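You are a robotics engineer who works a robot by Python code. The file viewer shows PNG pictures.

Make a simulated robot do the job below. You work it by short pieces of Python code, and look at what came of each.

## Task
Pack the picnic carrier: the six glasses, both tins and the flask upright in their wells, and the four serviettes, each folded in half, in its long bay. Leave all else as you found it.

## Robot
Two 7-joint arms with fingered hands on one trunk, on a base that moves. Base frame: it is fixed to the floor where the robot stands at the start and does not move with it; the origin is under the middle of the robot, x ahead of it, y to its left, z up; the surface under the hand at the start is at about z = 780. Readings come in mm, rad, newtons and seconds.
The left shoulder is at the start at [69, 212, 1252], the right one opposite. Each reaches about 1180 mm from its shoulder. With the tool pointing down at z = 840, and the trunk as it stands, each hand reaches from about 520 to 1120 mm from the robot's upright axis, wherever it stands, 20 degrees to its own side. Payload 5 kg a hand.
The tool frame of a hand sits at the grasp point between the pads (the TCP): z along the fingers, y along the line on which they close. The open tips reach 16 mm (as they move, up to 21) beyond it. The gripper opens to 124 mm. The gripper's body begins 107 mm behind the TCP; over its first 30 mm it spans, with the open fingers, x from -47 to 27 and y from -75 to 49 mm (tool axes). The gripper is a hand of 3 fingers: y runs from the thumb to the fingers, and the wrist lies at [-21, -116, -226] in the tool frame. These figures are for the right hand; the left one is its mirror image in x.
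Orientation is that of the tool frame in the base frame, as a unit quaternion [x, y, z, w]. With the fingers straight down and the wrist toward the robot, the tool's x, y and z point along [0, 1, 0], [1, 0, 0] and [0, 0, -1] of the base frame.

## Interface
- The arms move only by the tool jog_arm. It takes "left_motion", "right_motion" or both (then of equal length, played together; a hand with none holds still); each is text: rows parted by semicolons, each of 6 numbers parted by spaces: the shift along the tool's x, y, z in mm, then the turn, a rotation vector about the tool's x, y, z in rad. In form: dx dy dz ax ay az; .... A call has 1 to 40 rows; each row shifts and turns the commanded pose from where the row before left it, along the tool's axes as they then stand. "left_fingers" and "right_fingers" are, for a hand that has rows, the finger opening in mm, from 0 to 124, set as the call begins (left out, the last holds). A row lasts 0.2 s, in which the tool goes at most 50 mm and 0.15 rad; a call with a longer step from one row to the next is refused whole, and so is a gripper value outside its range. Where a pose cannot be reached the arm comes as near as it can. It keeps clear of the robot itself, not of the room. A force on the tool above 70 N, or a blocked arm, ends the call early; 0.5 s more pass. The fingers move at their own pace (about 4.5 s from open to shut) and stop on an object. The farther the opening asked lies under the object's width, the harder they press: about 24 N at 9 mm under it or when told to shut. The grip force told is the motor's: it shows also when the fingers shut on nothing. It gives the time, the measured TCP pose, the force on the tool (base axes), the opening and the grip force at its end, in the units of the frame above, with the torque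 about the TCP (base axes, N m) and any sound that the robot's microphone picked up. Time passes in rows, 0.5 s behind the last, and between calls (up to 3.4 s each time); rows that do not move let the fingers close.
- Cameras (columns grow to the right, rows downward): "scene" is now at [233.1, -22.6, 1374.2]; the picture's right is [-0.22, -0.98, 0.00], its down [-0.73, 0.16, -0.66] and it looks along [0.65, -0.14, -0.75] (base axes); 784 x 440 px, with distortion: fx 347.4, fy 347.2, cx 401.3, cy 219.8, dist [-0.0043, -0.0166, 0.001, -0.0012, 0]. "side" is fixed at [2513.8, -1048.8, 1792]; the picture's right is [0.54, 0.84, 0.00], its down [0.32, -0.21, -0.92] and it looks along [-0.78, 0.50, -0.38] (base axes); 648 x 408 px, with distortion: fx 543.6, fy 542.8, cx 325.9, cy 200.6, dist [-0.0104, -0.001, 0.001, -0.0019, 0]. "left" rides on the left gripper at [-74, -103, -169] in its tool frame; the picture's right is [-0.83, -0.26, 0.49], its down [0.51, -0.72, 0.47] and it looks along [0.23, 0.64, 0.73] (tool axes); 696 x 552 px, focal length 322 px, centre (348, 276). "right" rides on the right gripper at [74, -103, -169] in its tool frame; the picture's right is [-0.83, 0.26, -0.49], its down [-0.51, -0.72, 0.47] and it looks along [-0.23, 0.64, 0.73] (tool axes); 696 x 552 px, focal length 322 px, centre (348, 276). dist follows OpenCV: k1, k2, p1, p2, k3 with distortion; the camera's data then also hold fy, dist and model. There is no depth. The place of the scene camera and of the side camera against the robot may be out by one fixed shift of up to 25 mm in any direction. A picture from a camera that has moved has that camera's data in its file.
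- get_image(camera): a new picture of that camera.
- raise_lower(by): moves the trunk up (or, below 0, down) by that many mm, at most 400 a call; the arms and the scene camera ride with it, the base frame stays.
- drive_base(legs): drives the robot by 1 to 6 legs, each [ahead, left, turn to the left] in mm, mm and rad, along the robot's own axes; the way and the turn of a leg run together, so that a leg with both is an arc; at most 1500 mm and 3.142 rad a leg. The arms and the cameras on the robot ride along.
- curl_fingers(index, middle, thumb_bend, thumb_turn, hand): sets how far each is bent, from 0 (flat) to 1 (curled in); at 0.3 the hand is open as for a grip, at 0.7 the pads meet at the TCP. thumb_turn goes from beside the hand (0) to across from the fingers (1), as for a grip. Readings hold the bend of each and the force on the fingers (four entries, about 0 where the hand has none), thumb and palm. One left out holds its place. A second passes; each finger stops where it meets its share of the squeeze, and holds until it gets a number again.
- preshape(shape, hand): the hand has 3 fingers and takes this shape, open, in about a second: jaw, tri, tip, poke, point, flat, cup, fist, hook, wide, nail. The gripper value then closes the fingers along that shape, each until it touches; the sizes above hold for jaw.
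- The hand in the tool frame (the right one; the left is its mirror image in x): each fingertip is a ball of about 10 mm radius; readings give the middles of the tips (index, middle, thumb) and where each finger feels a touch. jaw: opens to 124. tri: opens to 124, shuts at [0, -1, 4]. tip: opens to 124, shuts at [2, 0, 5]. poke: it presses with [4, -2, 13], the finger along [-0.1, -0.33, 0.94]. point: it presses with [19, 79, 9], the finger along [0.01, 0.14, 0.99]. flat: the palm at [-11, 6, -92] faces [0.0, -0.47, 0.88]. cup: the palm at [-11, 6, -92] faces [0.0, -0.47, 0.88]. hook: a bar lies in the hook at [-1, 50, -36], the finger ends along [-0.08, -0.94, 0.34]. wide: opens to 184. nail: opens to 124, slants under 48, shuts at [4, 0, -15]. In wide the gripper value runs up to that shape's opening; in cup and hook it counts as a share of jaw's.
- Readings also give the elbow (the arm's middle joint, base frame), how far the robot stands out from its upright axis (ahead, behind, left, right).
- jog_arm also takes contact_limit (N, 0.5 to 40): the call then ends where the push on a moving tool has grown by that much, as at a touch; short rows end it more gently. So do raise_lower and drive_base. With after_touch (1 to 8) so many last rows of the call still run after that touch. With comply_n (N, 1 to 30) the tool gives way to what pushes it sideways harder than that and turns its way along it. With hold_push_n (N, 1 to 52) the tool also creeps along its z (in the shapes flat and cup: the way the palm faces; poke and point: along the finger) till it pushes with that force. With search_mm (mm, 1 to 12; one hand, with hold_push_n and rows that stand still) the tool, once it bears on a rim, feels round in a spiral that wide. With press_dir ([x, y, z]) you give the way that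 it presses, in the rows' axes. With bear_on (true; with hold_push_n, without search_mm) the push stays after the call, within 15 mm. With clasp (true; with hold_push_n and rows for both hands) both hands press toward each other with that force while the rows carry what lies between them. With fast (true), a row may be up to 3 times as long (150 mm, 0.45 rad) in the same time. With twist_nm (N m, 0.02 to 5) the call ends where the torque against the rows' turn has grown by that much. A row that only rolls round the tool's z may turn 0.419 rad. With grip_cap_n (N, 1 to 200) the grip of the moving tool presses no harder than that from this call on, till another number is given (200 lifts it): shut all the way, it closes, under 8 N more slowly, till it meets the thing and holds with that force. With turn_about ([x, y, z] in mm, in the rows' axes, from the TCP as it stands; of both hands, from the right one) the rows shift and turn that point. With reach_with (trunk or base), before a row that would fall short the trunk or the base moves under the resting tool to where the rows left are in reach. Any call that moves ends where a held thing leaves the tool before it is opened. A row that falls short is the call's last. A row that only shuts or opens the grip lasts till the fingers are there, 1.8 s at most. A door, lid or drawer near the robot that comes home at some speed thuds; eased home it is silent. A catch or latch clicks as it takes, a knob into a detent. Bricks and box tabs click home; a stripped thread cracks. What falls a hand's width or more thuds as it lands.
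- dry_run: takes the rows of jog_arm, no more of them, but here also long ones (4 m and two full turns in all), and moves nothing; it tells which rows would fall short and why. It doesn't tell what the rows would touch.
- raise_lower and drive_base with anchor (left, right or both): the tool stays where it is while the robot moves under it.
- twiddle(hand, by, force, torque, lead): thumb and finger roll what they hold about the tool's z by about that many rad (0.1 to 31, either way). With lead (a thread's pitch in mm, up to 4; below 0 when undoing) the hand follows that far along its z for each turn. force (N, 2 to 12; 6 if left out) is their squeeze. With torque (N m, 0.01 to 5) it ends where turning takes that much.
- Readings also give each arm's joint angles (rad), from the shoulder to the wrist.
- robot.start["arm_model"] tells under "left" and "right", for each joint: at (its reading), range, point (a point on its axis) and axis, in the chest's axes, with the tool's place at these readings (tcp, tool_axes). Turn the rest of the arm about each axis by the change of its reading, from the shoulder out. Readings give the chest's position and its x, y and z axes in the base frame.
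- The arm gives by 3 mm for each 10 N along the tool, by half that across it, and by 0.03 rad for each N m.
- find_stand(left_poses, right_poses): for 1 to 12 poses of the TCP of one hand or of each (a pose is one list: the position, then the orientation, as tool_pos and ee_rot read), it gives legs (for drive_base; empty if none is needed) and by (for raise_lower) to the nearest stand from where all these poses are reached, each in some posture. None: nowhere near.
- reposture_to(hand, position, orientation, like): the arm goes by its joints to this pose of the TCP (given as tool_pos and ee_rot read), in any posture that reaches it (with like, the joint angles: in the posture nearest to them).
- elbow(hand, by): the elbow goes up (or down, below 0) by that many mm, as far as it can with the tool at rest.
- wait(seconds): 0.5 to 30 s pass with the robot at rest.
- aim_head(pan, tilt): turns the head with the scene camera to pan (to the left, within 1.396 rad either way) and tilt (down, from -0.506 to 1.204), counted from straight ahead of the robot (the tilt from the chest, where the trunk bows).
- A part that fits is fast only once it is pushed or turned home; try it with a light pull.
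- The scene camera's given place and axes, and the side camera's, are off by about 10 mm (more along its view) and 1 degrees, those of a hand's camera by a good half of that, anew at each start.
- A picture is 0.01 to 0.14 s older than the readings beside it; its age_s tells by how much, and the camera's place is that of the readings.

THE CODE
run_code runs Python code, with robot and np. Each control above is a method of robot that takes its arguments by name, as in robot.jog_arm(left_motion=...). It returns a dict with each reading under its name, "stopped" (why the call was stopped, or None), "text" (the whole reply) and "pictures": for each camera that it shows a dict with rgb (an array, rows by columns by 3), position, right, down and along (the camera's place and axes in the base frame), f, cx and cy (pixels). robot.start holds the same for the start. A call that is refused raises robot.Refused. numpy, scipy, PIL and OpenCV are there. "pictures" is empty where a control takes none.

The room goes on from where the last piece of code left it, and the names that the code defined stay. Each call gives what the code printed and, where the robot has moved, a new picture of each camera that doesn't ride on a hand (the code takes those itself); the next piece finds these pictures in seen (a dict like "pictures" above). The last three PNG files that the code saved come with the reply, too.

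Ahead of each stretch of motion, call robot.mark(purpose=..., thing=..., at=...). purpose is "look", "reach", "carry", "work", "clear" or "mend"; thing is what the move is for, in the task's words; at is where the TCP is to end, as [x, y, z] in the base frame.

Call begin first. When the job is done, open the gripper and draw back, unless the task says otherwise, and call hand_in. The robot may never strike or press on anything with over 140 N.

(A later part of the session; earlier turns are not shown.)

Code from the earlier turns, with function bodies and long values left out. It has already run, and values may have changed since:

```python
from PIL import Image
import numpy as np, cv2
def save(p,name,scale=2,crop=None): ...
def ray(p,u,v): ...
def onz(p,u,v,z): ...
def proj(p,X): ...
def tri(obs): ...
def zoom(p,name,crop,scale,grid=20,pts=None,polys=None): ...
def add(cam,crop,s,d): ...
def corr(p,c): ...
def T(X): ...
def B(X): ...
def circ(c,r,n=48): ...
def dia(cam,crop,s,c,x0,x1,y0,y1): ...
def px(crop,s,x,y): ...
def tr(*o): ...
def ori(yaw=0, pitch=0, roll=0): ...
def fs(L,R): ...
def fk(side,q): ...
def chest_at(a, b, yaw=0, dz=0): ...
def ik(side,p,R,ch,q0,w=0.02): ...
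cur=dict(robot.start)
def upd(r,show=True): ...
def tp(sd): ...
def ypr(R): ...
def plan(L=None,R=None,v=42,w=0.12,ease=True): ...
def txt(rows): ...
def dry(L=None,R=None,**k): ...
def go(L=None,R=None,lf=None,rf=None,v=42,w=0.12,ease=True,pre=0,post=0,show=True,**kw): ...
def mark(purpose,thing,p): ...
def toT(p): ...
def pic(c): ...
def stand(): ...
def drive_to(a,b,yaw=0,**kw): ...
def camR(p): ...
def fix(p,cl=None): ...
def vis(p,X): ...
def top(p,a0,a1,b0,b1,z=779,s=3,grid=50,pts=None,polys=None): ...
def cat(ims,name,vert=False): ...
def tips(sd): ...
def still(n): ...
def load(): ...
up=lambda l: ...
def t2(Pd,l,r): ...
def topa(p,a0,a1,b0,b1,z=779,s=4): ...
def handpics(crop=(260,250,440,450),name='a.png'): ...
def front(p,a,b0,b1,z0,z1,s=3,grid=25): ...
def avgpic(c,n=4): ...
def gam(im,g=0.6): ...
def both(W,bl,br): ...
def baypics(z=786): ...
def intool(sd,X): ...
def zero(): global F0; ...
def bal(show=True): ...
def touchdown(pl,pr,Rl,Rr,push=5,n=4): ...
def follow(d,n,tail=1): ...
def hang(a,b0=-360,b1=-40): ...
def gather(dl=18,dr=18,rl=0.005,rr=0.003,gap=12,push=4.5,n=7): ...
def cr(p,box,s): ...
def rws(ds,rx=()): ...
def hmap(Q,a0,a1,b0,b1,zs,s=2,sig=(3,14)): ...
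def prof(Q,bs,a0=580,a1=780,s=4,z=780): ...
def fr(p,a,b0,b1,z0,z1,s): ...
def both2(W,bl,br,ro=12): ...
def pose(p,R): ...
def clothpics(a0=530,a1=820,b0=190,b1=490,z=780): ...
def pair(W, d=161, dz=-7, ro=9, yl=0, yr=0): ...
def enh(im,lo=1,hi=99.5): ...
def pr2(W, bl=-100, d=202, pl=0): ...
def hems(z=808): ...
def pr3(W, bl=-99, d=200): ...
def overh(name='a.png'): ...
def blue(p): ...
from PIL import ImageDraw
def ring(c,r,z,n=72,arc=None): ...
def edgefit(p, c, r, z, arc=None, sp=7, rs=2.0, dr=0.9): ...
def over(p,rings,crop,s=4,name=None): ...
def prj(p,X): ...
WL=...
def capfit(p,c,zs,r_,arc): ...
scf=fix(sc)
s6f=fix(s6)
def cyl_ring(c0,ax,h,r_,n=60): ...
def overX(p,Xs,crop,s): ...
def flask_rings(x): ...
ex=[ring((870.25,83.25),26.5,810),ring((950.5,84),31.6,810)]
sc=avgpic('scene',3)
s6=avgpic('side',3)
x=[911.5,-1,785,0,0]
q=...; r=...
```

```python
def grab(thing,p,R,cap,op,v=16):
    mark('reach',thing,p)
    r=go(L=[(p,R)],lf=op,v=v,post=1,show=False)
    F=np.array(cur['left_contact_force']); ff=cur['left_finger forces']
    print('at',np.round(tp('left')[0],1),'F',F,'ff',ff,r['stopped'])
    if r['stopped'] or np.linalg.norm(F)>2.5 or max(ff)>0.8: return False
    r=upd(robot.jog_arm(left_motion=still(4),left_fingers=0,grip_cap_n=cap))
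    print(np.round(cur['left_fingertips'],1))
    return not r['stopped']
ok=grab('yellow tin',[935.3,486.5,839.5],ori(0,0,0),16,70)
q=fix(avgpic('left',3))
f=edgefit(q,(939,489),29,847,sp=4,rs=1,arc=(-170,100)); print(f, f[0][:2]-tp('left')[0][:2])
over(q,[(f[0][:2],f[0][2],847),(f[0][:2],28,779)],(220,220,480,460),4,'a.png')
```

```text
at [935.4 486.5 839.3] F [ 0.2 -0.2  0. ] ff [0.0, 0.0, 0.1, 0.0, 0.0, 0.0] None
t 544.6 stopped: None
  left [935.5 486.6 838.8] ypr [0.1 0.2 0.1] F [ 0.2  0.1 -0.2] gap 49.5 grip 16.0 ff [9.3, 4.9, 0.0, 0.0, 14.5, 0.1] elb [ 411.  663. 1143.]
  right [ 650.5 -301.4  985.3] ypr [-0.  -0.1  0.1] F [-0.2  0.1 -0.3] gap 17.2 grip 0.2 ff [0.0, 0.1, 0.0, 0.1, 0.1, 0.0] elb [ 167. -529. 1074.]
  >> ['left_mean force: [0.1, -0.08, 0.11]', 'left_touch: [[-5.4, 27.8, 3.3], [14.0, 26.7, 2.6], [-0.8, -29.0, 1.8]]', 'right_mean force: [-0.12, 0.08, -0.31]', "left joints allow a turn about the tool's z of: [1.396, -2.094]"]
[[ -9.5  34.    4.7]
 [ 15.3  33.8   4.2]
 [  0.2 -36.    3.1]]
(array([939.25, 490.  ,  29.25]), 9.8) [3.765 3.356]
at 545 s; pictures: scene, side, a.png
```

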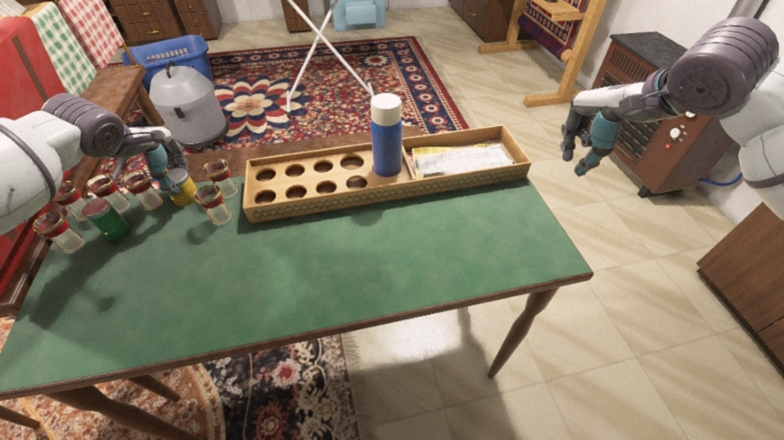

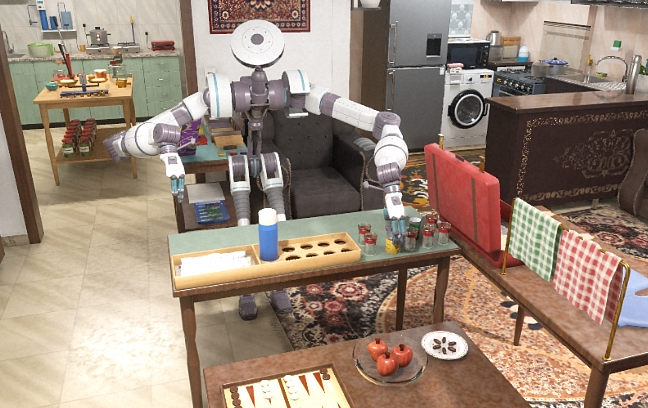

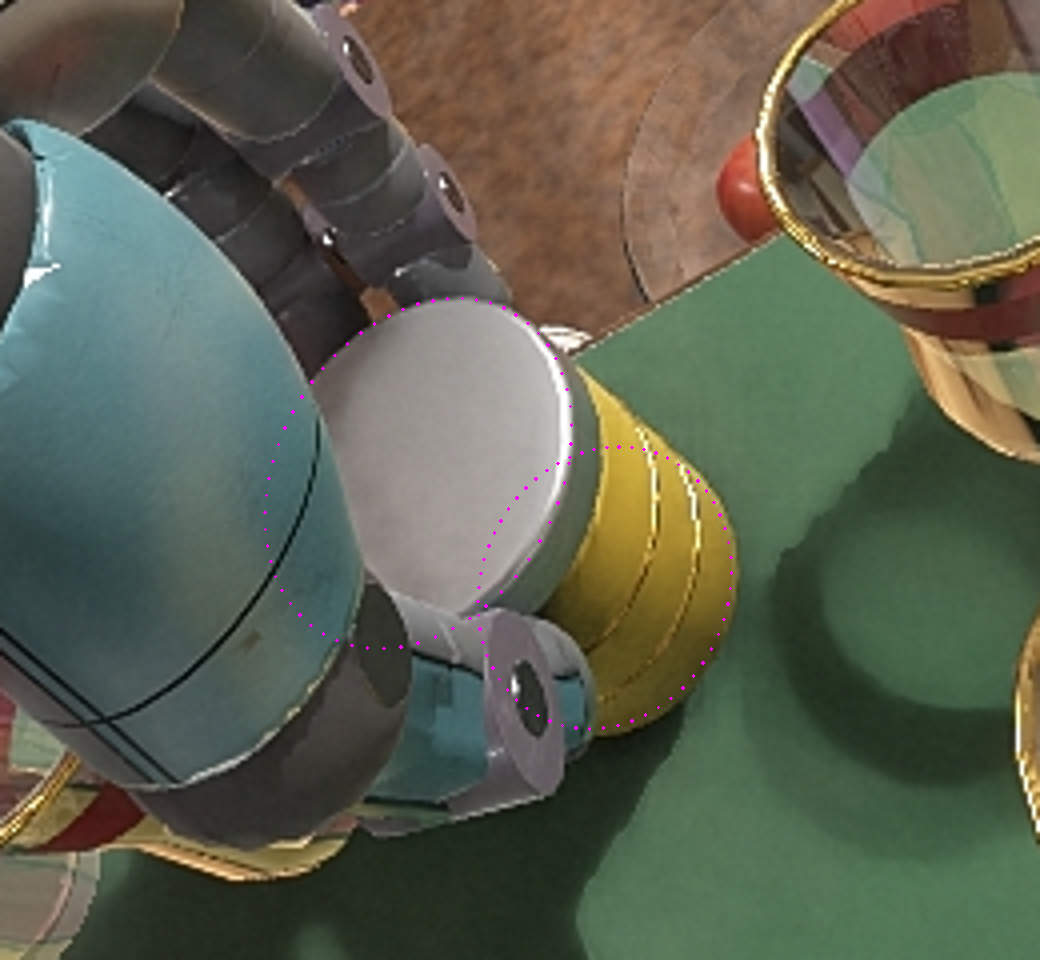

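```python
def inhand(q,c,r_,z,**k):
    f=edgefit(q,c,r_,z,**k); return f
p0,_=tp('left'); zt=847-p0[2]; zb=779-p0[2]
mark('carry','yellow tin',[946.7,81,846])
L=[([935.5,486.5,900],ori(0,0,0)),([937,465,938],ori(0,0,0)),([940,380,945],ori(0,0,0)),([945,200,925],ori(0,0,0)),([946.7,100,903],ori(0,0,0)),([946.7,81,884],ori(0,0,0))]
r=go(L=L,v=[24,30,40,42,34,14],post=1)
q=fix(avgpic('left',3)); p,_=tp('left')
for k in ['F3','N3','N4']: print(k,edgefit(q,WL[k][0],WL[k][1],810,sp=5,rs=1))
f=edgefit(q,p[:2]+[3.8,3.3],29.25,p[2]+zt,sp=4,rs=0,arc=(-170,100)); print('top',f, f[0][:2]-p[:2])
fb=edgefit(q,p[:2]+[3.8,3.3],29,p[2]+zb+0.5,sp=4,rs=0,arc=(150,300)); print('bot',fb)
over(q,[(f[0][:2],29.25,p[2]+zt),(f[0][:2],29,p[2]+zb),((950.5,84.3),31.6,810)],(220,220,520,500),3.6,'a.png')
```

```text
t 548.5 stopped: None
  left [945.6  81.1 885.2] ypr [-0.   0.1 -0.1] F [ 0.3 -0.1 -1.8] gap 49.5 grip 16.6 ff [9.4, 4.8, 0.0, 0.0, 14.5, 0.0] elb [ 537.  434. 1145.]
  right [ 650.6 -301.3  985.2] ypr [-0.  -0.1  0.1] F [-0.2 -0.1 -0.4] gap 17.2 grip 0.0 ff [0.1, 0.0, 0.0, 0.0, 0.0, 0.0] elb [ 167. -529. 1075.]
  >> ['left_touch: [[-5.5, 27.1, 4.6], [13.5, 26.2, 1.6], [0.1, -29.8, 0.9]]', "left joints allow a turn about the tool's z of: [1.571, -1.396]"]
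F3 (array([948.5 , 156.75,  25.95]), 6.4)
N3 (array([868.5 , 155.75,  25.45]), 11.2)
N4 (array([869.  ,  82.5 ,  26.25]), 11.9)
top (array([949.66,  85.15,  29.25]), 10.3) [4.055 4.047]
bot (array([948.16,  84.15,  29.  ]), 10.3)
at 548 s; pictures: scene, side, a.png
```

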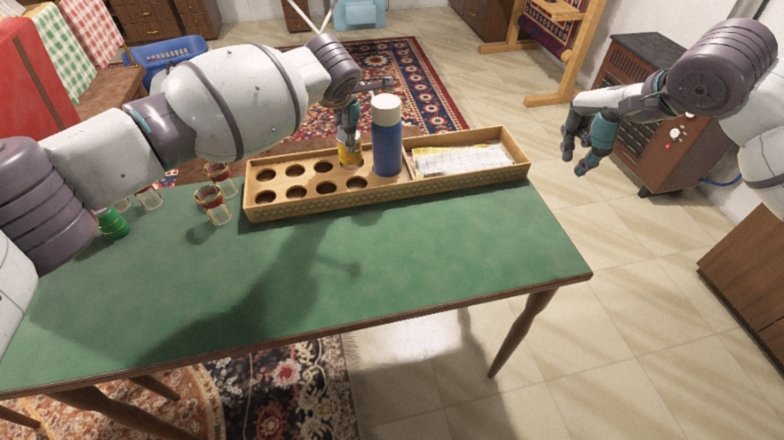

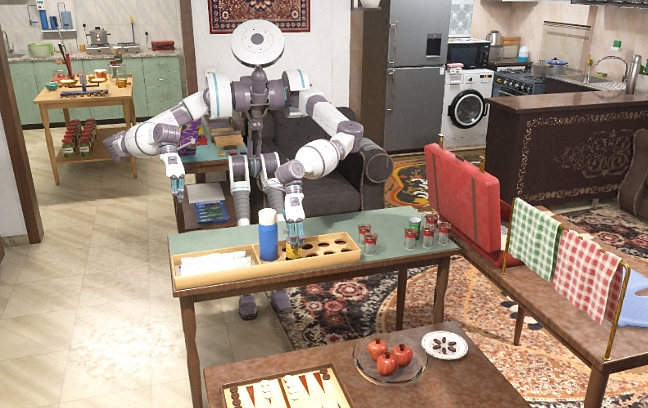

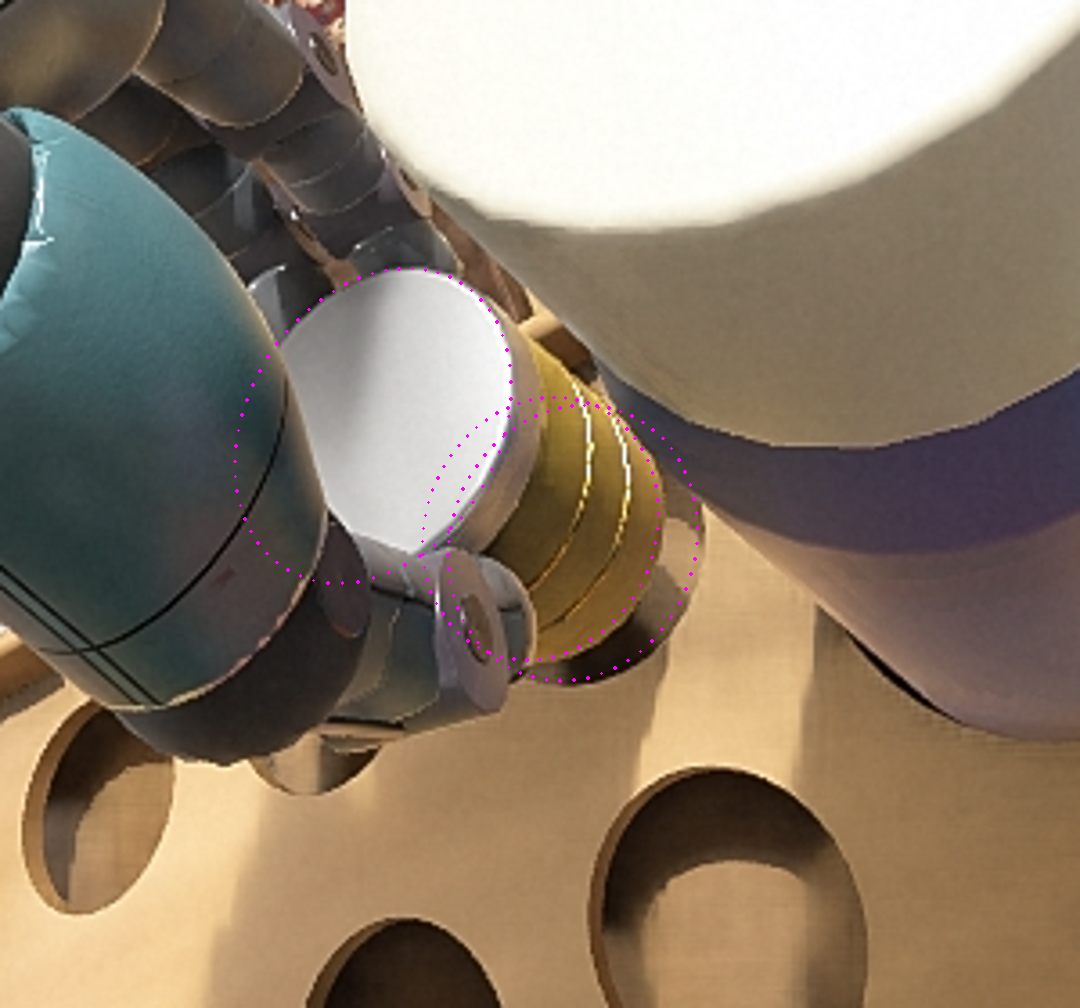

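```python
def lower(d,dz,cl=3.5):
    p,R_=tp('left'); d=np.array(list(d)+[0.])
    r=go(L=[(p+d+[0,0,-6],R_),(p+d+[0,0,-dz],R_)],v=5,contact_limit=cl,ease=False)
    print('sank',round(p[2]-tp('left')[0][2],1)); return r
r=lower([-0.3,-1.2],45)
q=fix(avgpic('left',2)); p,_=tp('left')
over(q,[((949,83.4),31.6,810)],(220,220,520,500),3.6,'a.png')
```

```text
t 551.1 stopped: stopped in row 10 (left hand): the force on the tool changed by as much as was asked; the commanded pose now lies on the row's line, as far along as the tool got
  left [945.3  79.3 845.9] ypr [-0.   0.1 -0.1] F [-0.1  0.2 -1.6] gap 49.1 grip 15.9 ff [9.9, 5.8, 0.0, 0.0, 15.1, 0.1] elb [ 534.  427. 1126.]
  right [ 650.5 -301.4  985.2] ypr [-0.  -0.1  0.1] F [-0.4 -0.1 -0.3] gap 17.2 grip 0.0 ff [0.1, 0.0, 0.0, 0.0, 0.0, 0.0] elb [ 167. -529. 1074.]
  >> ['left_touch: [[-7.3, 26.7, 4.8], [12.5, 25.9, 2.3], [-1.4, -29.5, 0.8]]', "left joints allow a turn about the tool's z of: [1.571, -1.396]", "stopped in row 10 (left hand): the force on the tool changed by as much as was asked; the commanded pose now lies on the row's line, as far along as the tool got"]
sank 39.3
at 551 s; pictures: scene, side, a.png
```

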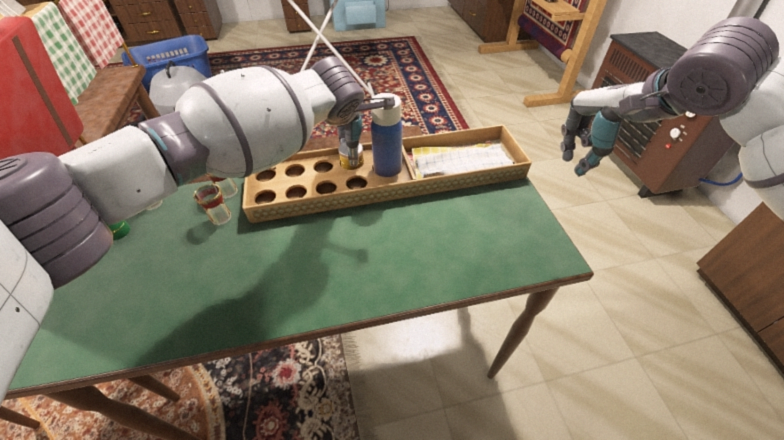

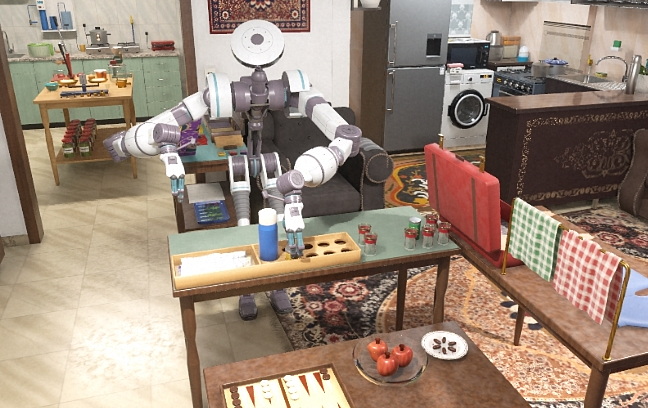

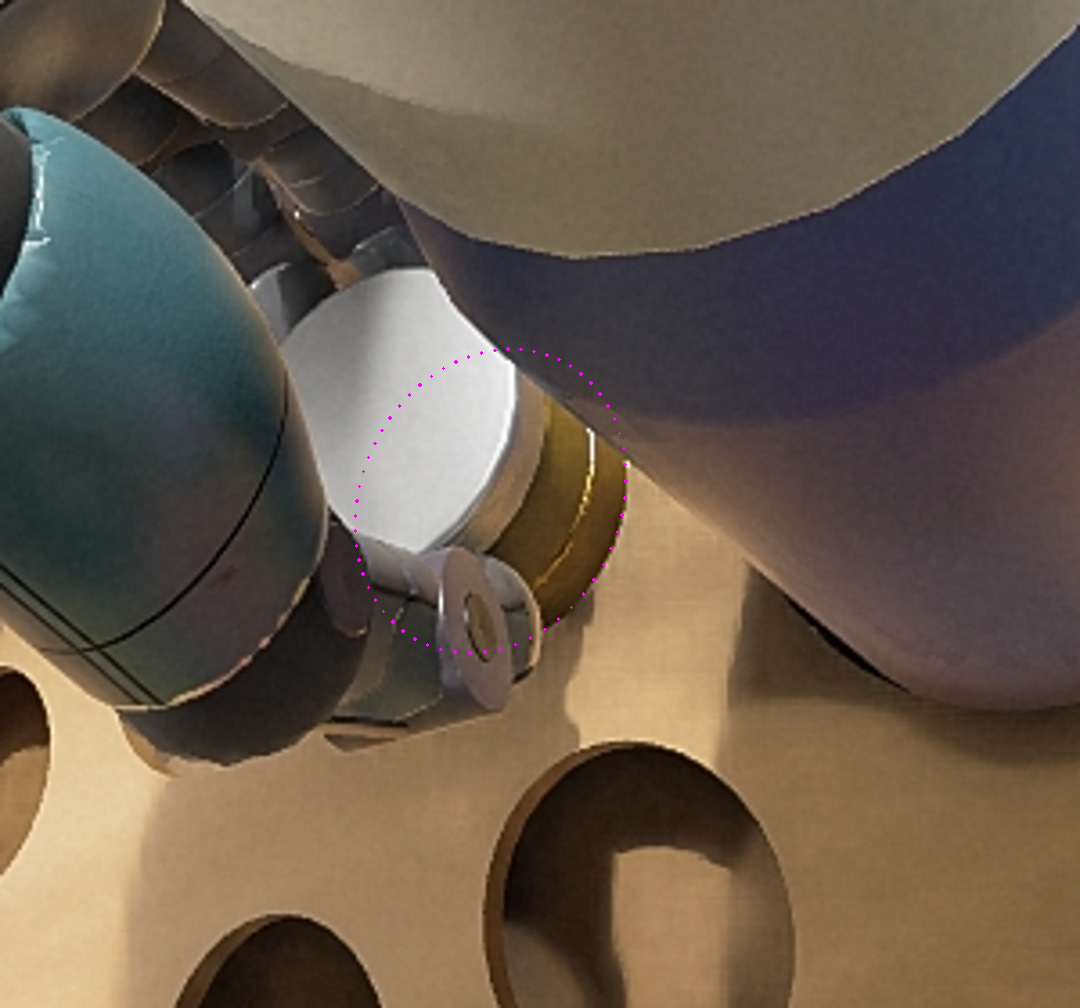

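```python
def letgo(thing,op,n=3):
    p,R_=tp('left'); mark('clear',thing,p+[0,0,40])
    r=upd(robot.jog_arm(left_motion=still(n),left_fingers=op),False)
    print('open',cur['left_finger_gap'],cur['left_finger forces'],cur['left_contact_force'],np.round(cur['left_fingertips'],1).tolist(),r['stopped'])
    return (not r['stopped']) and max(cur['left_finger forces'])<0.8
ok=letgo('yellow tin',68)
if ok:
    p,R_=tp('left')
    mark('reach','glass',[847,396.5,890])
    L=[(p+[0,0,32],R_),([935,130,905],ori(0,0,0)),([865,340,905],ori(0,0,0)),([847,396.5,890],ori(0,0,0))]
    r=go(L=L,v=[20,36,44,26],lf=74,post=2)
    q=fix(avgpic('left',3))
    f=edgefit(q,(851,400),27.5,859.5,sp=5,rs=1); print(f)
    fb=edgefit(q,(851,400),22.5,779.5,sp=5,rs=2,arc=(150,300)); print(fb)
    f2=edgefit(q,(937,392),27.5,859.5,sp=5,rs=1); print(f2)
    over(q,[(f[0][:2],f[0][2],859.5),(f[0][:2],22.5,779),(f2[0][:2],f2[0][2],859.5)],(220,180,520,500),3.6,'a.png')
```

```text
open 66.3 [0.3, 0.0, 0.0, 0.0, 0.0, 0.0] [-0.2, -0.1, 0.3] [[-9.0, 43.9, 5.3], [15.4, 43.5, 6.0], [0.7, -46.0, 2.9]] None
t 555.7 stopped: None
  left [847.6 396.9 889.2] ypr [-0.2 -0.1  0.1] F [ 0.3 -0.  -0.2] gap 73.3 grip 0.1 ff [0.1, 0.0, 0.0, 0.1, 0.0, 0.0] elb [ 386.  691. 1160.]
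  right [ 650.4 -301.6  985.2] ypr [-0.  -0.1  0.1] F [-0.1  0.2 -0.6] gap 17.2 grip 0.1 ff [0.0, 0.1, 0.0, 0.0, 0.1, 0.0] elb [ 167. -529. 1074.]
  >> ['left_mean force: [-0.14, 0.27, 0.03]', 'right_mean force: [-0.26, -0.02, -0.4]', "left joints allow a turn about the tool's z of: [3.316, -2.443]"]
(array([852.5 , 400.25,  25.75]), 11.4)
(array([853.25, 401.  ,  22.5 ]), 11.3)
(array([938.5 , 393.75,  26.5 ]), 9.4)
at 556 s; pictures: scene, side, a.png
```

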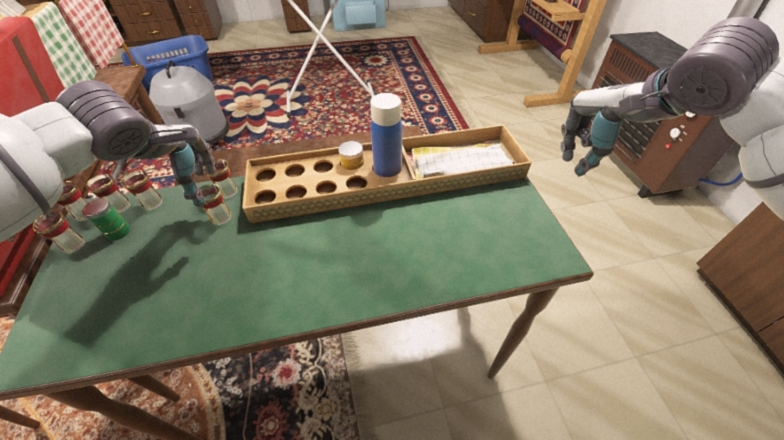

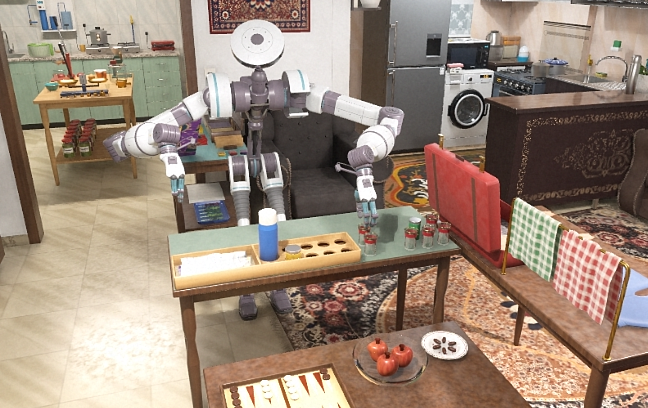

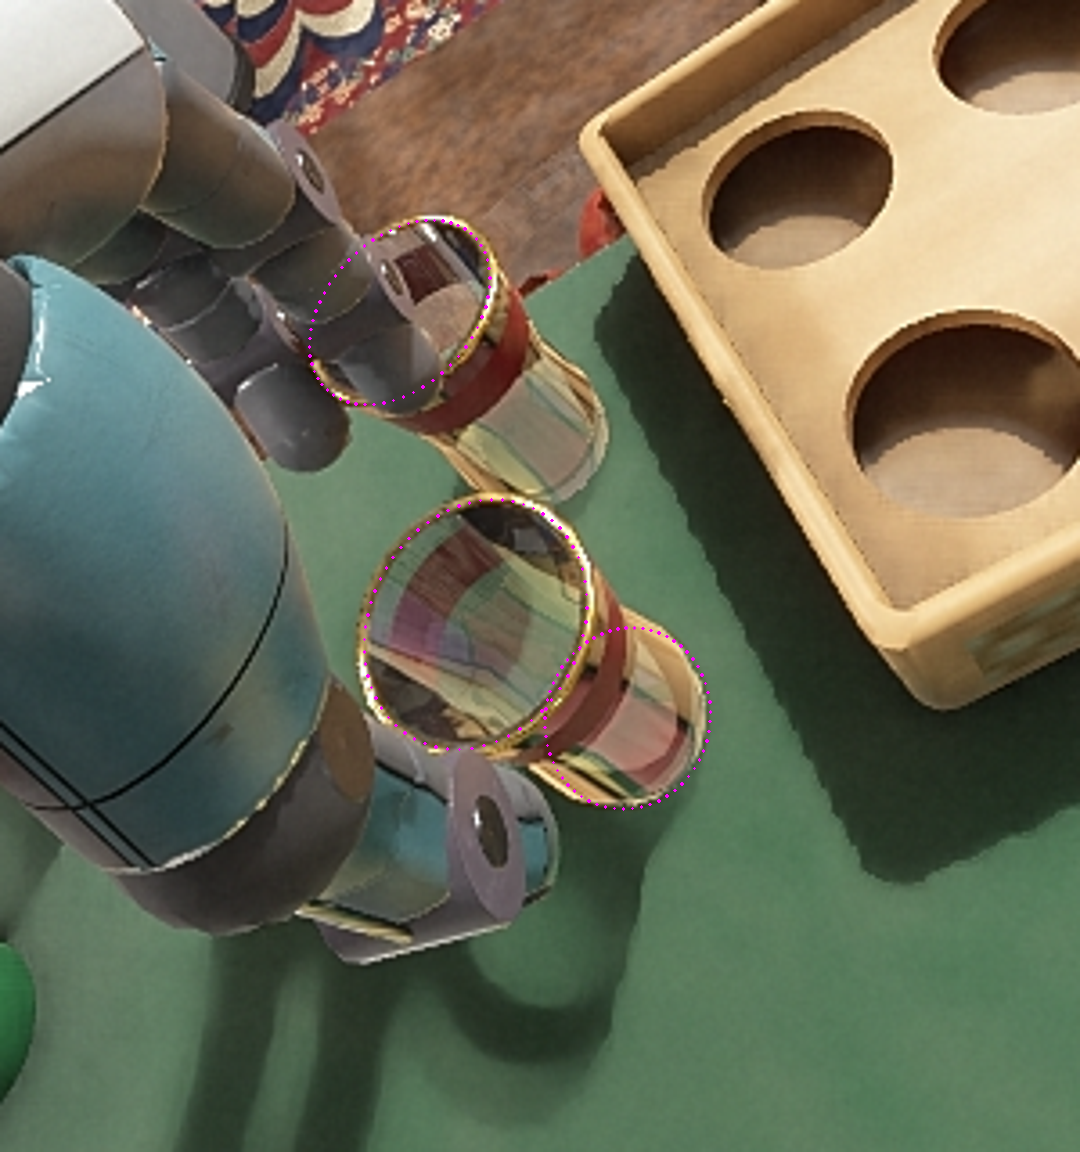

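```python
ok=grab('glass',[847.3,397.3,847.5],ori(0,0,0),9,63,v=11)
q=fix(avgpic('left',3)); p0,_=tp('left')
f=edgefit(q,(852.5,400.3),26,859.5,sp=4,rs=0,arc=(-170,100)); print(f, f[0][:2]-p0[:2])
fb=edgefit(q,(853,401),22.5,779.5,sp=4,rs=0,arc=(150,300)); print(fb, fb[0][:2]-p0[:2])
over(q,[(f[0][:2],26,859.5),(fb[0][:2],22.5,779.5)],(220,200,480,460),4,'a.png')
```

```text
at [847.1 398.  847.5] F [-0.2  0.5  0.1] ff [0.1, 0.1, 0.1, 0.0, 0.0, 0.0] None
t 559.2 stopped: None
  left [847.1 397.9 847.6] ypr [-0.  -0.1  0.1] F [ 0.2  0.3 -0.2] gap 38.2 grip 9.0 ff [6.3, 2.4, 0.0, 0.0, 8.1, 0.0] elb [ 386.  687. 1145.]
  right [ 650.5 -301.4  985.3] ypr [-0.  -0.1  0.1] F [-0.5 -0.1 -0.4] gap 17.2 grip 0.1 ff [0.0, 0.0, 0.0, 0.1, 0.0, 0.1] elb [ 167. -529. 1075.]
  >> ['left_mean force: [0.19, 0.13, 0.09]', 'left_touch: [[-6.3, 21.4, 4.3], [11.1, 20.7, 3.6], [-1.5, -22.7, 1.3]]', 'right_mean force: [-0.23, 0.05, -0.41]', "left joints allow a turn about the tool's z of: [3.316, -2.443]"]
[[ -7.7  28.    4.3]
 [ 16.2  26.4   3.2]
 [  0.4 -31.7   4.2]]
(array([850.5, 400.3,  26. ]), 9.9) [3.357 2.445]
(array([852.25, 401.25,  22.5 ]), 10.1) [5.107 3.395]
at 559 s; pictures: scene, side, a.png
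```

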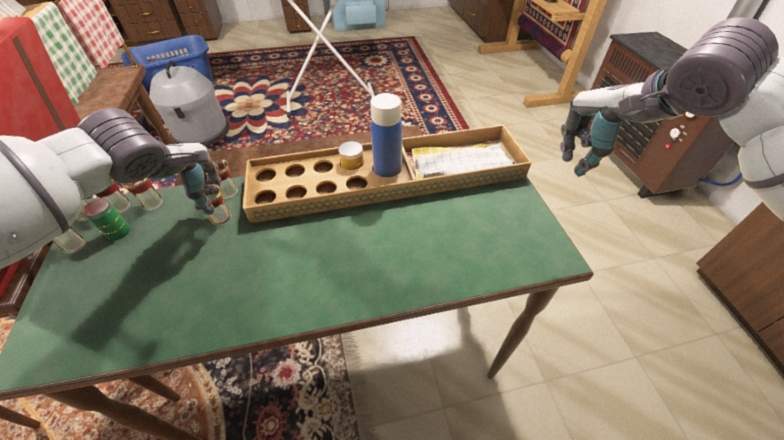

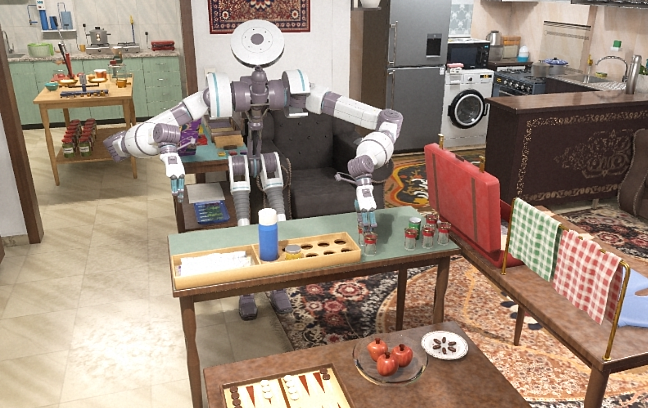

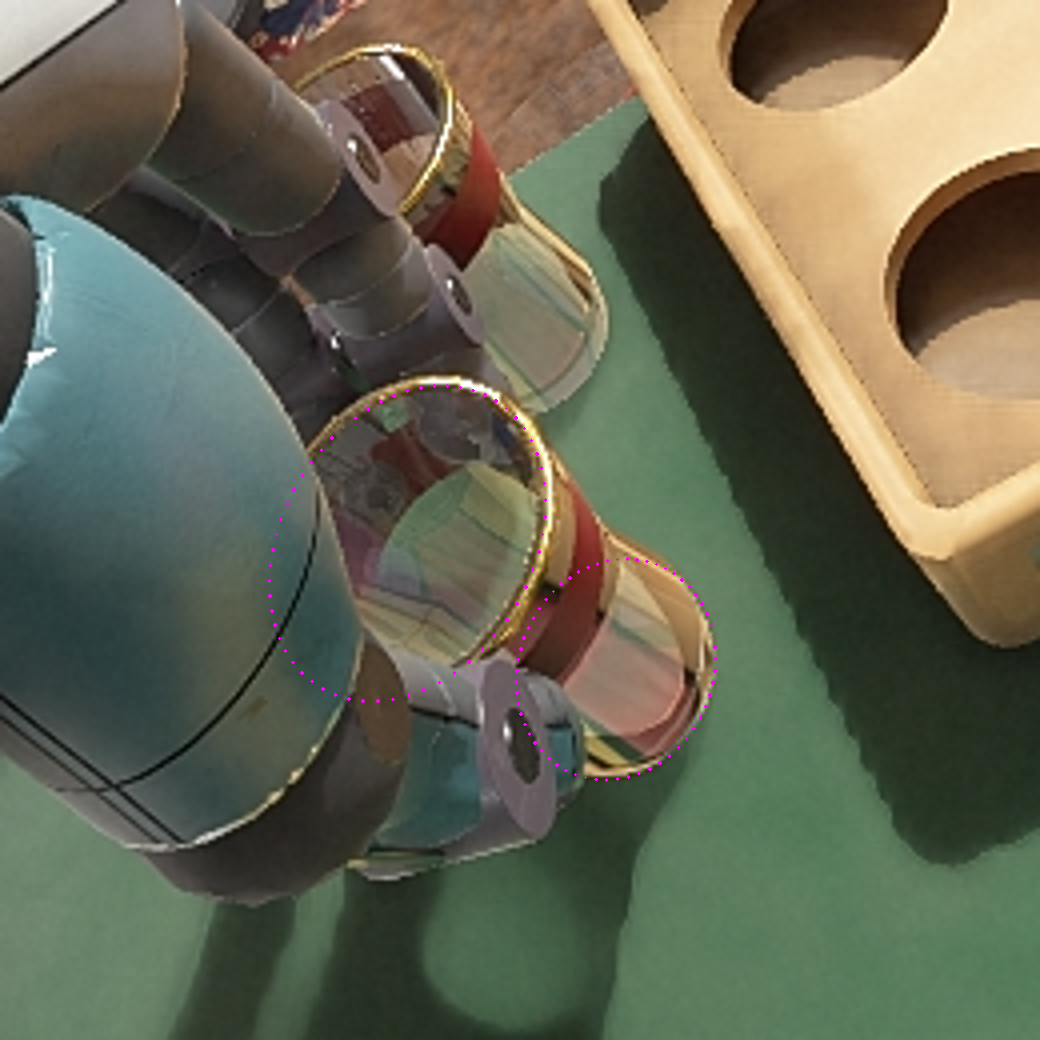

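```python
def hover_meas(p0,well,others,rt=26,zt=859.5,rb=22.5,off=(4.3,3),crop=(220,200,520,500),arc=(150,300),arct=(-170,100)):
    q=fix(avgpic('left',3)); p,_=tp('left'); ds=[]
    for k in others:
        f=edgefit(q,WL[k][0],WL[k][1],810,sp=5,rs=0.5); print(k,f)
        if f[1]>10: ds.append(f[0][:2]-np.array(WLc[k]))
    w=np.array(WLc[well])+np.median(ds,axis=0)
    dz=p[2]-p0[2]
    ft=edgefit(q,p[:2]+off,rt,zt+dz,sp=4,rs=0,arc=arct); fb=edgefit(q,p[:2]+off,rb,779.5+dz,sp=4,rs=0,arc=arc)
    print('well',np.round(w,1),'top',ft,np.round(ft[0][:2]-p[:2],1),'bot',fb,np.round(fb[0][:2]-p[:2],1))
    over(q,[(ft[0][:2],rt,zt+dz),(fb[0][:2],rb,779.5+dz),(w,WL[well][1],810)],crop,3.6,'a.png')
    d=w-(0.7*fb[0][:2]+0.3*ft[0][:2]); print('shift',np.round(d,1)); return d
WLc={'N1':(866.3,296.5),'N2':(867.1,225.4),'N3':(867.7,154.6),'N4':(868.5,81.4),'F1':(946.2,297.5),'F2':(947,226.4),'F3':(947.7,155.5),'F4':(948.5,82.4)}
mark('carry','glass',[944.2,153.8,854])
L=[([847.1,397.9,895],ori(0,0,0)),([852,375,918],ori(0,0,0)),([885,290,920],ori(0,0,0)),([935,175,908],ori(0,0,0)),([944.2,153.8,892],ori(0,0,0))]
r=go(L=L,v=[22,28,38,34,14],post=2)
d=hover_meas(p0,'F3',['N3','N4','N2','F2'])
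```

```text
t 562.5 stopped: None
  left [944.6 153.6 892.8] ypr [-0.  -0.1  0.1] F [ 0.3  0.2 -0.9] gap 38.2 grip 8.5 ff [6.2, 2.1, 0.1, 0.1, 8.2, 0.1] elb [ 521.  492. 1148.]
  right [ 650.4 -301.4  985.2] ypr [-0.  -0.1  0.1] F [-0.1 -0.3 -0.5] gap 17.2 grip 0.1 ff [0.1, 0.0, 0.0, 0.1, 0.1, 0.0] elb [ 167. -528. 1074.]
  >> ['left_mean force: [0.21, 0.05, -0.74]', 'left_touch: [[-6.5, 21.2, 3.9], [10.2, 20.3, 2.9], [-1.0, -23.0, 1.7]]', 'right_mean force: [-0.12, -0.09, -0.5]', "left joints allow a turn about the tool's z of: [1.745, -1.745]"]
N3 (array([867.5 , 154.75,  25.45]), 13.6)
N4 (array([868.5 ,  81.75,  26.  ]), 12.2)
N2 (array([867.25, 225.5 ,  25.45]), 11.7)
F2 (array([948.  , 226.25,  26.45]), 8.2)
well [947.7 155.6] top (array([947.14, 154.59,  26.  ]), 9.5) [2.6 1. ] bot (array([950.14, 158.34,  22.5 ]), 11.2) [5.6 4.7]
shift [-1.5 -1.6]
at 563 s; pictures: scene, side, a.png
```

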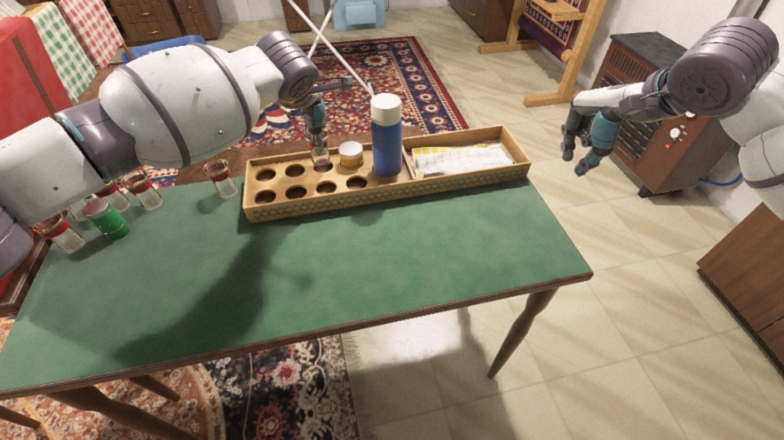

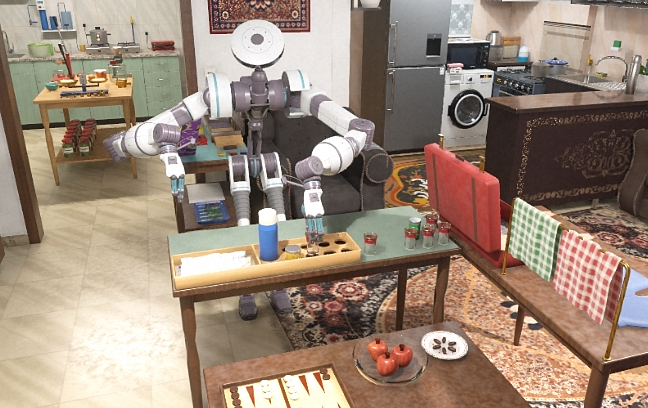

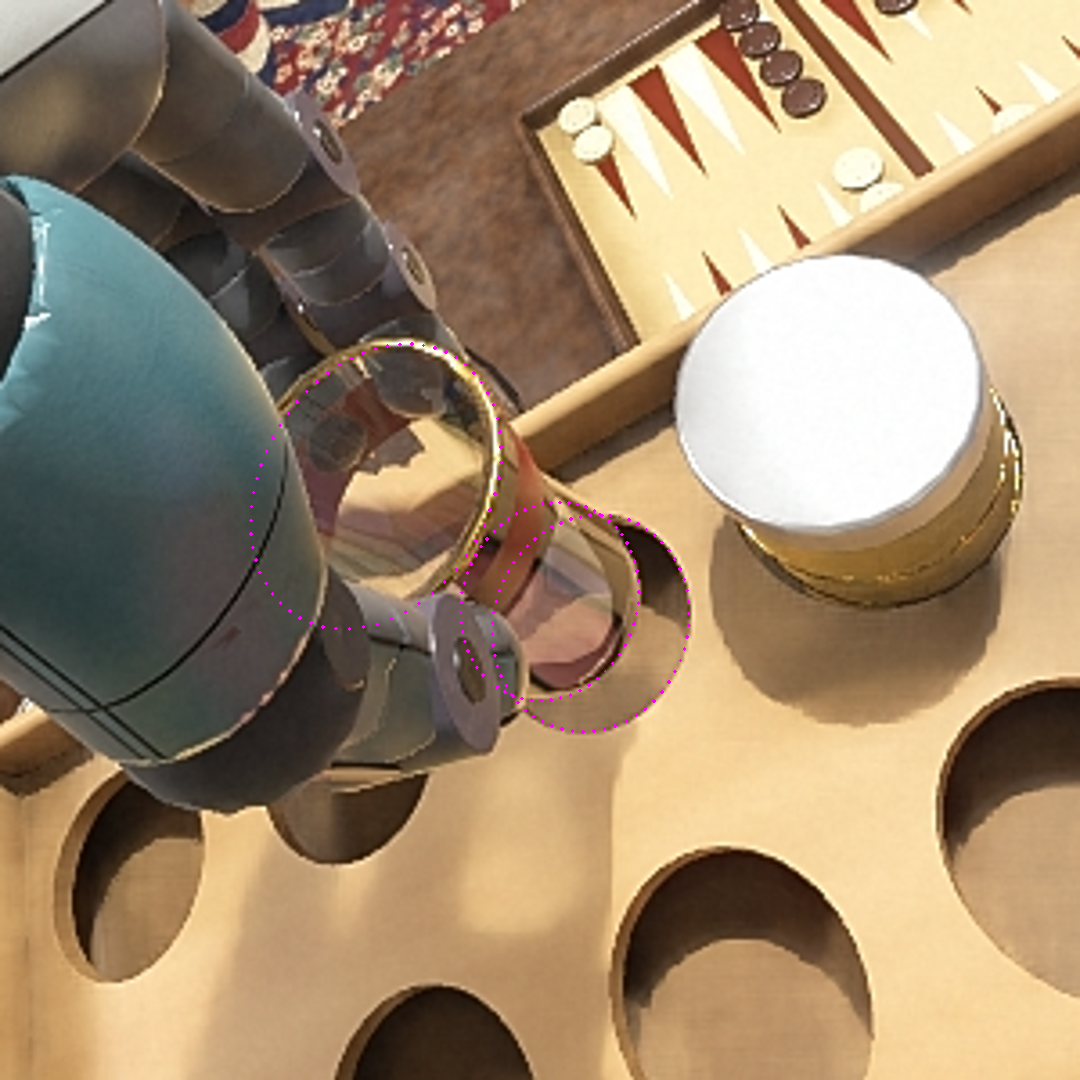

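```python
r=lower(d,43,cl=3)
p,R_=tp('left'); print('height over pick-up',p[2]-p0[2])
if p[2]-p0[2]<9.5 and letgo('glass',60):
    p,R_=tp('left')
    mark('reach','glass',[934,390,890])
    L=[(p+[0,0,36],R_),([941,210,905],ori(0,0,0)),([935,350,903],ori(0,0,0)),([934,390,889],ori(0,0,0))]
    r=go(L=L,v=[18,34,42,22],lf=68,post=2)
    q=fix(avgpic('left',3))
    f=edgefit(q,(938,393),26,859.5,sp=5,rs=0.5); print(f)
    fb=edgefit(q,(938,393),22.5,779.5,sp=5,rs=0,arc=(150,300)); print(fb)
    over(q,[(f[0][:2],f[0][2],859.5),(f[0][:2],22.5,779)],(220,100,696,500),2.8,'a.png')
```

```text
t 565.0 stopped: stopped in row 9 (left hand): the force on the tool changed by as much as was asked; the commanded pose now lies on the row's line, as far along as the tool got
  left [943.3 151.9 853.8] ypr [-0.  -0.1  0.1] F [ 0.4  0.1 -0.1] gap 38.6 grip 9.1 ff [6.6, 2.5, 0.1, 0.0, 8.3, 0.0] elb [ 518.  486. 1129.]
  right [ 650.5 -301.4  985.2] ypr [-0.  -0.1  0.1] F [-0.1 -0.  -0.3] gap 17.2 grip 0.1 ff [0.0, 0.1, 0.0, 0.1, 0.0, 0.0] elb [ 167. -528. 1074.]
  >> ['left_touch: [[-6.9, 21.9, 4.0], [11.4, 21.5, 4.4], [-1.8, -23.0, 2.8]]', "left joints allow a turn about the tool's z of: [1.745, -1.571]", "stopped in row 9 (left hand): the force on the tool changed by as much as was asked; the commanded pose now lies on the row's line, as far along as the tool got"]
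sank 39.0
height over pick-up 6.199999999999932
open 59.7 [0.1, 0.1, 0.0, 0.0, 0.0, 0.0] [0.0, 0.0, 0.0] [[-9.5, 39.4, 5.3], [16.7, 40.2, 5.0], [-0.2, -41.0, 2.5]] None
t 569.6 stopped: None
  left [933.3 389.8 888. ] ypr [-0.  -0.1 -0.3] F [-0.1 -0.  -0.1] gap 65.9 grip 0.1 ff [0.0, 0.0, 0.0, 0.0, 0.0, 0.0] elb [ 438.  637. 1156.]
  right [ 650.3 -301.6  985.1] ypr [-0.  -0.1  0.1] F [-0.2  0.  -0.4] gap 17.2 grip 0.0 ff [0.0, 0.1, 0.1, 0.0, 0.0, 0.0] elb [ 167. -529. 1075.]
  >> ['left_mean force: [0.04, 0.1, -0.11]', 'right_mean force: [-0.13, 0.02, -0.33]', "left joints allow a turn about the tool's z of: [1.745, -2.269]"]
(array([937.  , 392.75,  25.25]), 11.0)
(array([937.75, 393.75,  22.5 ]), 12.3)
at 570 s; pictures: scene, side, a.png
```

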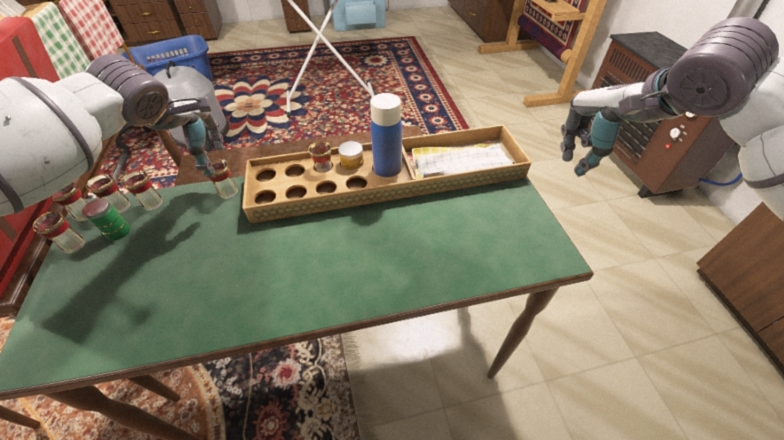

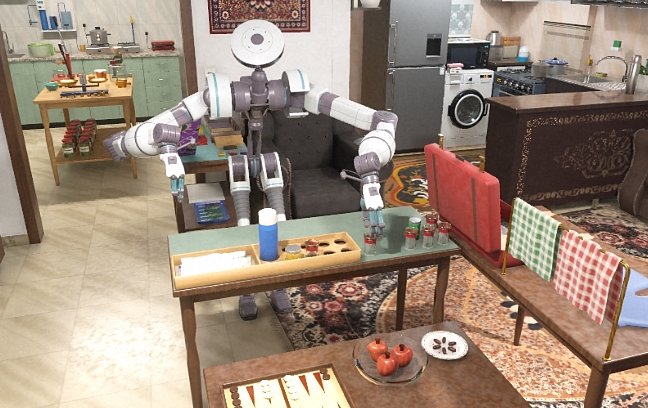

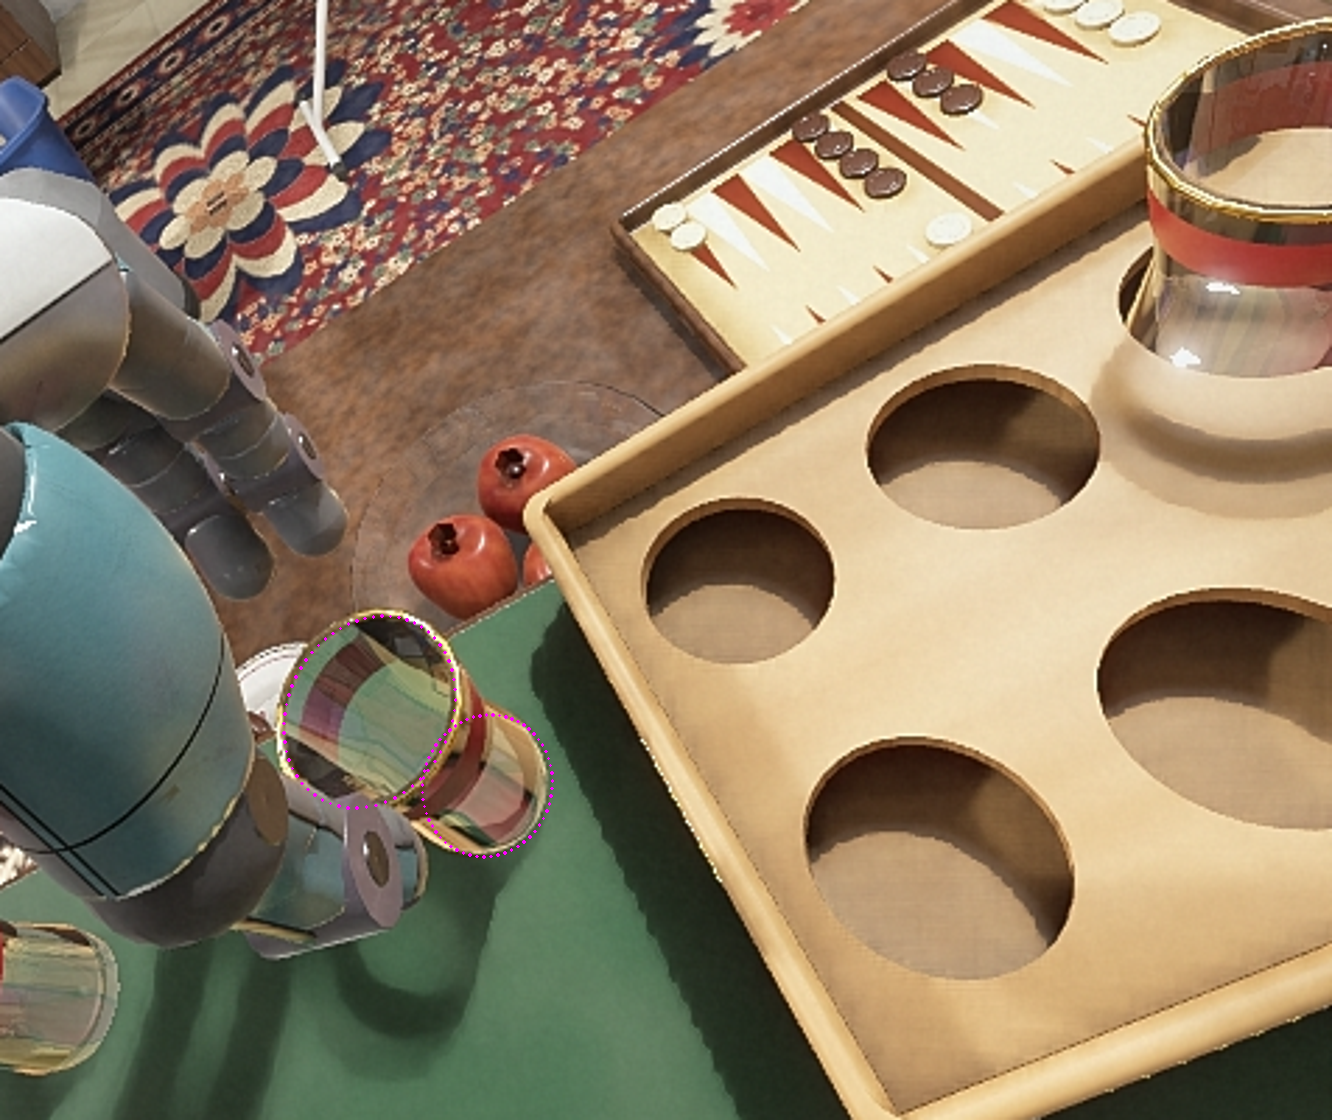

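```python
ok=grab('glass',[932.7,389.7,847.5],ori(0,0,0),9,62,v=12)
p0,_=tp('left'); ff=cur['left_finger forces']
if ok and ff[4]>5 and min(ff[:2])>1:
    mark('carry','glass',[942,222.3,854])
    L=[([932.7,389.7,897],ori(0,0,0)),([934,370,917],ori(0,0,0)),([938,300,917],ori(0,0,0)),([941.5,238,905],ori(0,0,0)),([942,222.3,892],ori(0,0,0))]
    r=go(L=L,v=[22,26,32,28,12],post=2)
    d=hover_meas(p0,'F2',['N3','N1','N2','F1'])
```

```text
at [933.5 389.8 846.9] F [ 0.3 -0.1  0.1] ff [0.1, 0.0, 0.0, 0.0, 0.0, 0.0] None
t 573.1 stopped: None
  left [933.4 390.  846.5] ypr [-0.  -0.   0.2] F [ 0.2 -0.   0. ] gap 39.8 grip 8.5 ff [5.0, 2.6, 0.1, 0.1, 8.0, 0.1] elb [ 438.  631. 1136.]
  right [ 650.5 -301.4  985.3] ypr [-0.  -0.1  0.1] F [ 0.  -0.1 -0.5] gap 17.2 grip 0.1 ff [0.1, 0.1, 0.0, 0.0, 0.0, 0.1] elb [ 167. -529. 1075.]
  >> ['left_mean force: [0.23, 0.0, 0.04]', 'left_touch: [[-7.6, 21.2, 3.7], [11.2, 20.6, 3.1], [-0.9, -22.8, 1.9]]', 'right_mean force: [-0.09, -0.01, -0.36]', "left joints allow a turn about the tool's z of: [1.571, -2.094]"]
[[ -9.3  27.6   5.5]
 [ 15.8  26.7   5. ]
 [  0.1 -32.    3.5]]
t 575.8 stopped: None
  left [941.7 222.8 892.6] ypr [-0.   0.2  0.1] F [-0.2  0.1 -0.9] gap 39.8 grip 8.9 ff [5.1, 2.5, 0.0, 0.0, 7.9, 0.0] elb [ 499.  543. 1148.]
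  right [ 650.3 -301.3  985.3] ypr [-0.  -0.1  0.1] F [-0.2 -0.1 -0.4] gap 17.2 grip 0.1 ff [0.0, 0.0, 0.0, 0.0, 0.0, 0.0] elb [ 167. -529. 1074.]
  >> ['left_mean force: [0.02, 0.01, -0.92]', 'left_touch: [[-7.9, 21.4, 4.3], [11.0, 21.4, 4.4], [-1.0, -22.8, 1.3]]', 'right_mean force: [-0.06, 0.0, -0.39]', "left joints allow a turn about the tool's z of: [1.745, -1.92]"]
N3 (array([866.75, 154.25,  25.45]), 13.6)
N1 (array([866.25, 295.5 ,  25.45]), 10.1)
N2 (array([866.75, 225.  ,  25.45]), 14.0)
F1 (array([946.75, 296.25,  26.2 ]), 8.2)
well [946.6 226. ] top (array([945.97, 225.01,  26.  ]), 9.4) [4.3 2.2] bot (array([946.22, 226.51,  22.5 ]), 11.8) [4.5 3.7]
shift [ 0.5 -0.1]
at 576 s; pictures: scene, side, a.png
```

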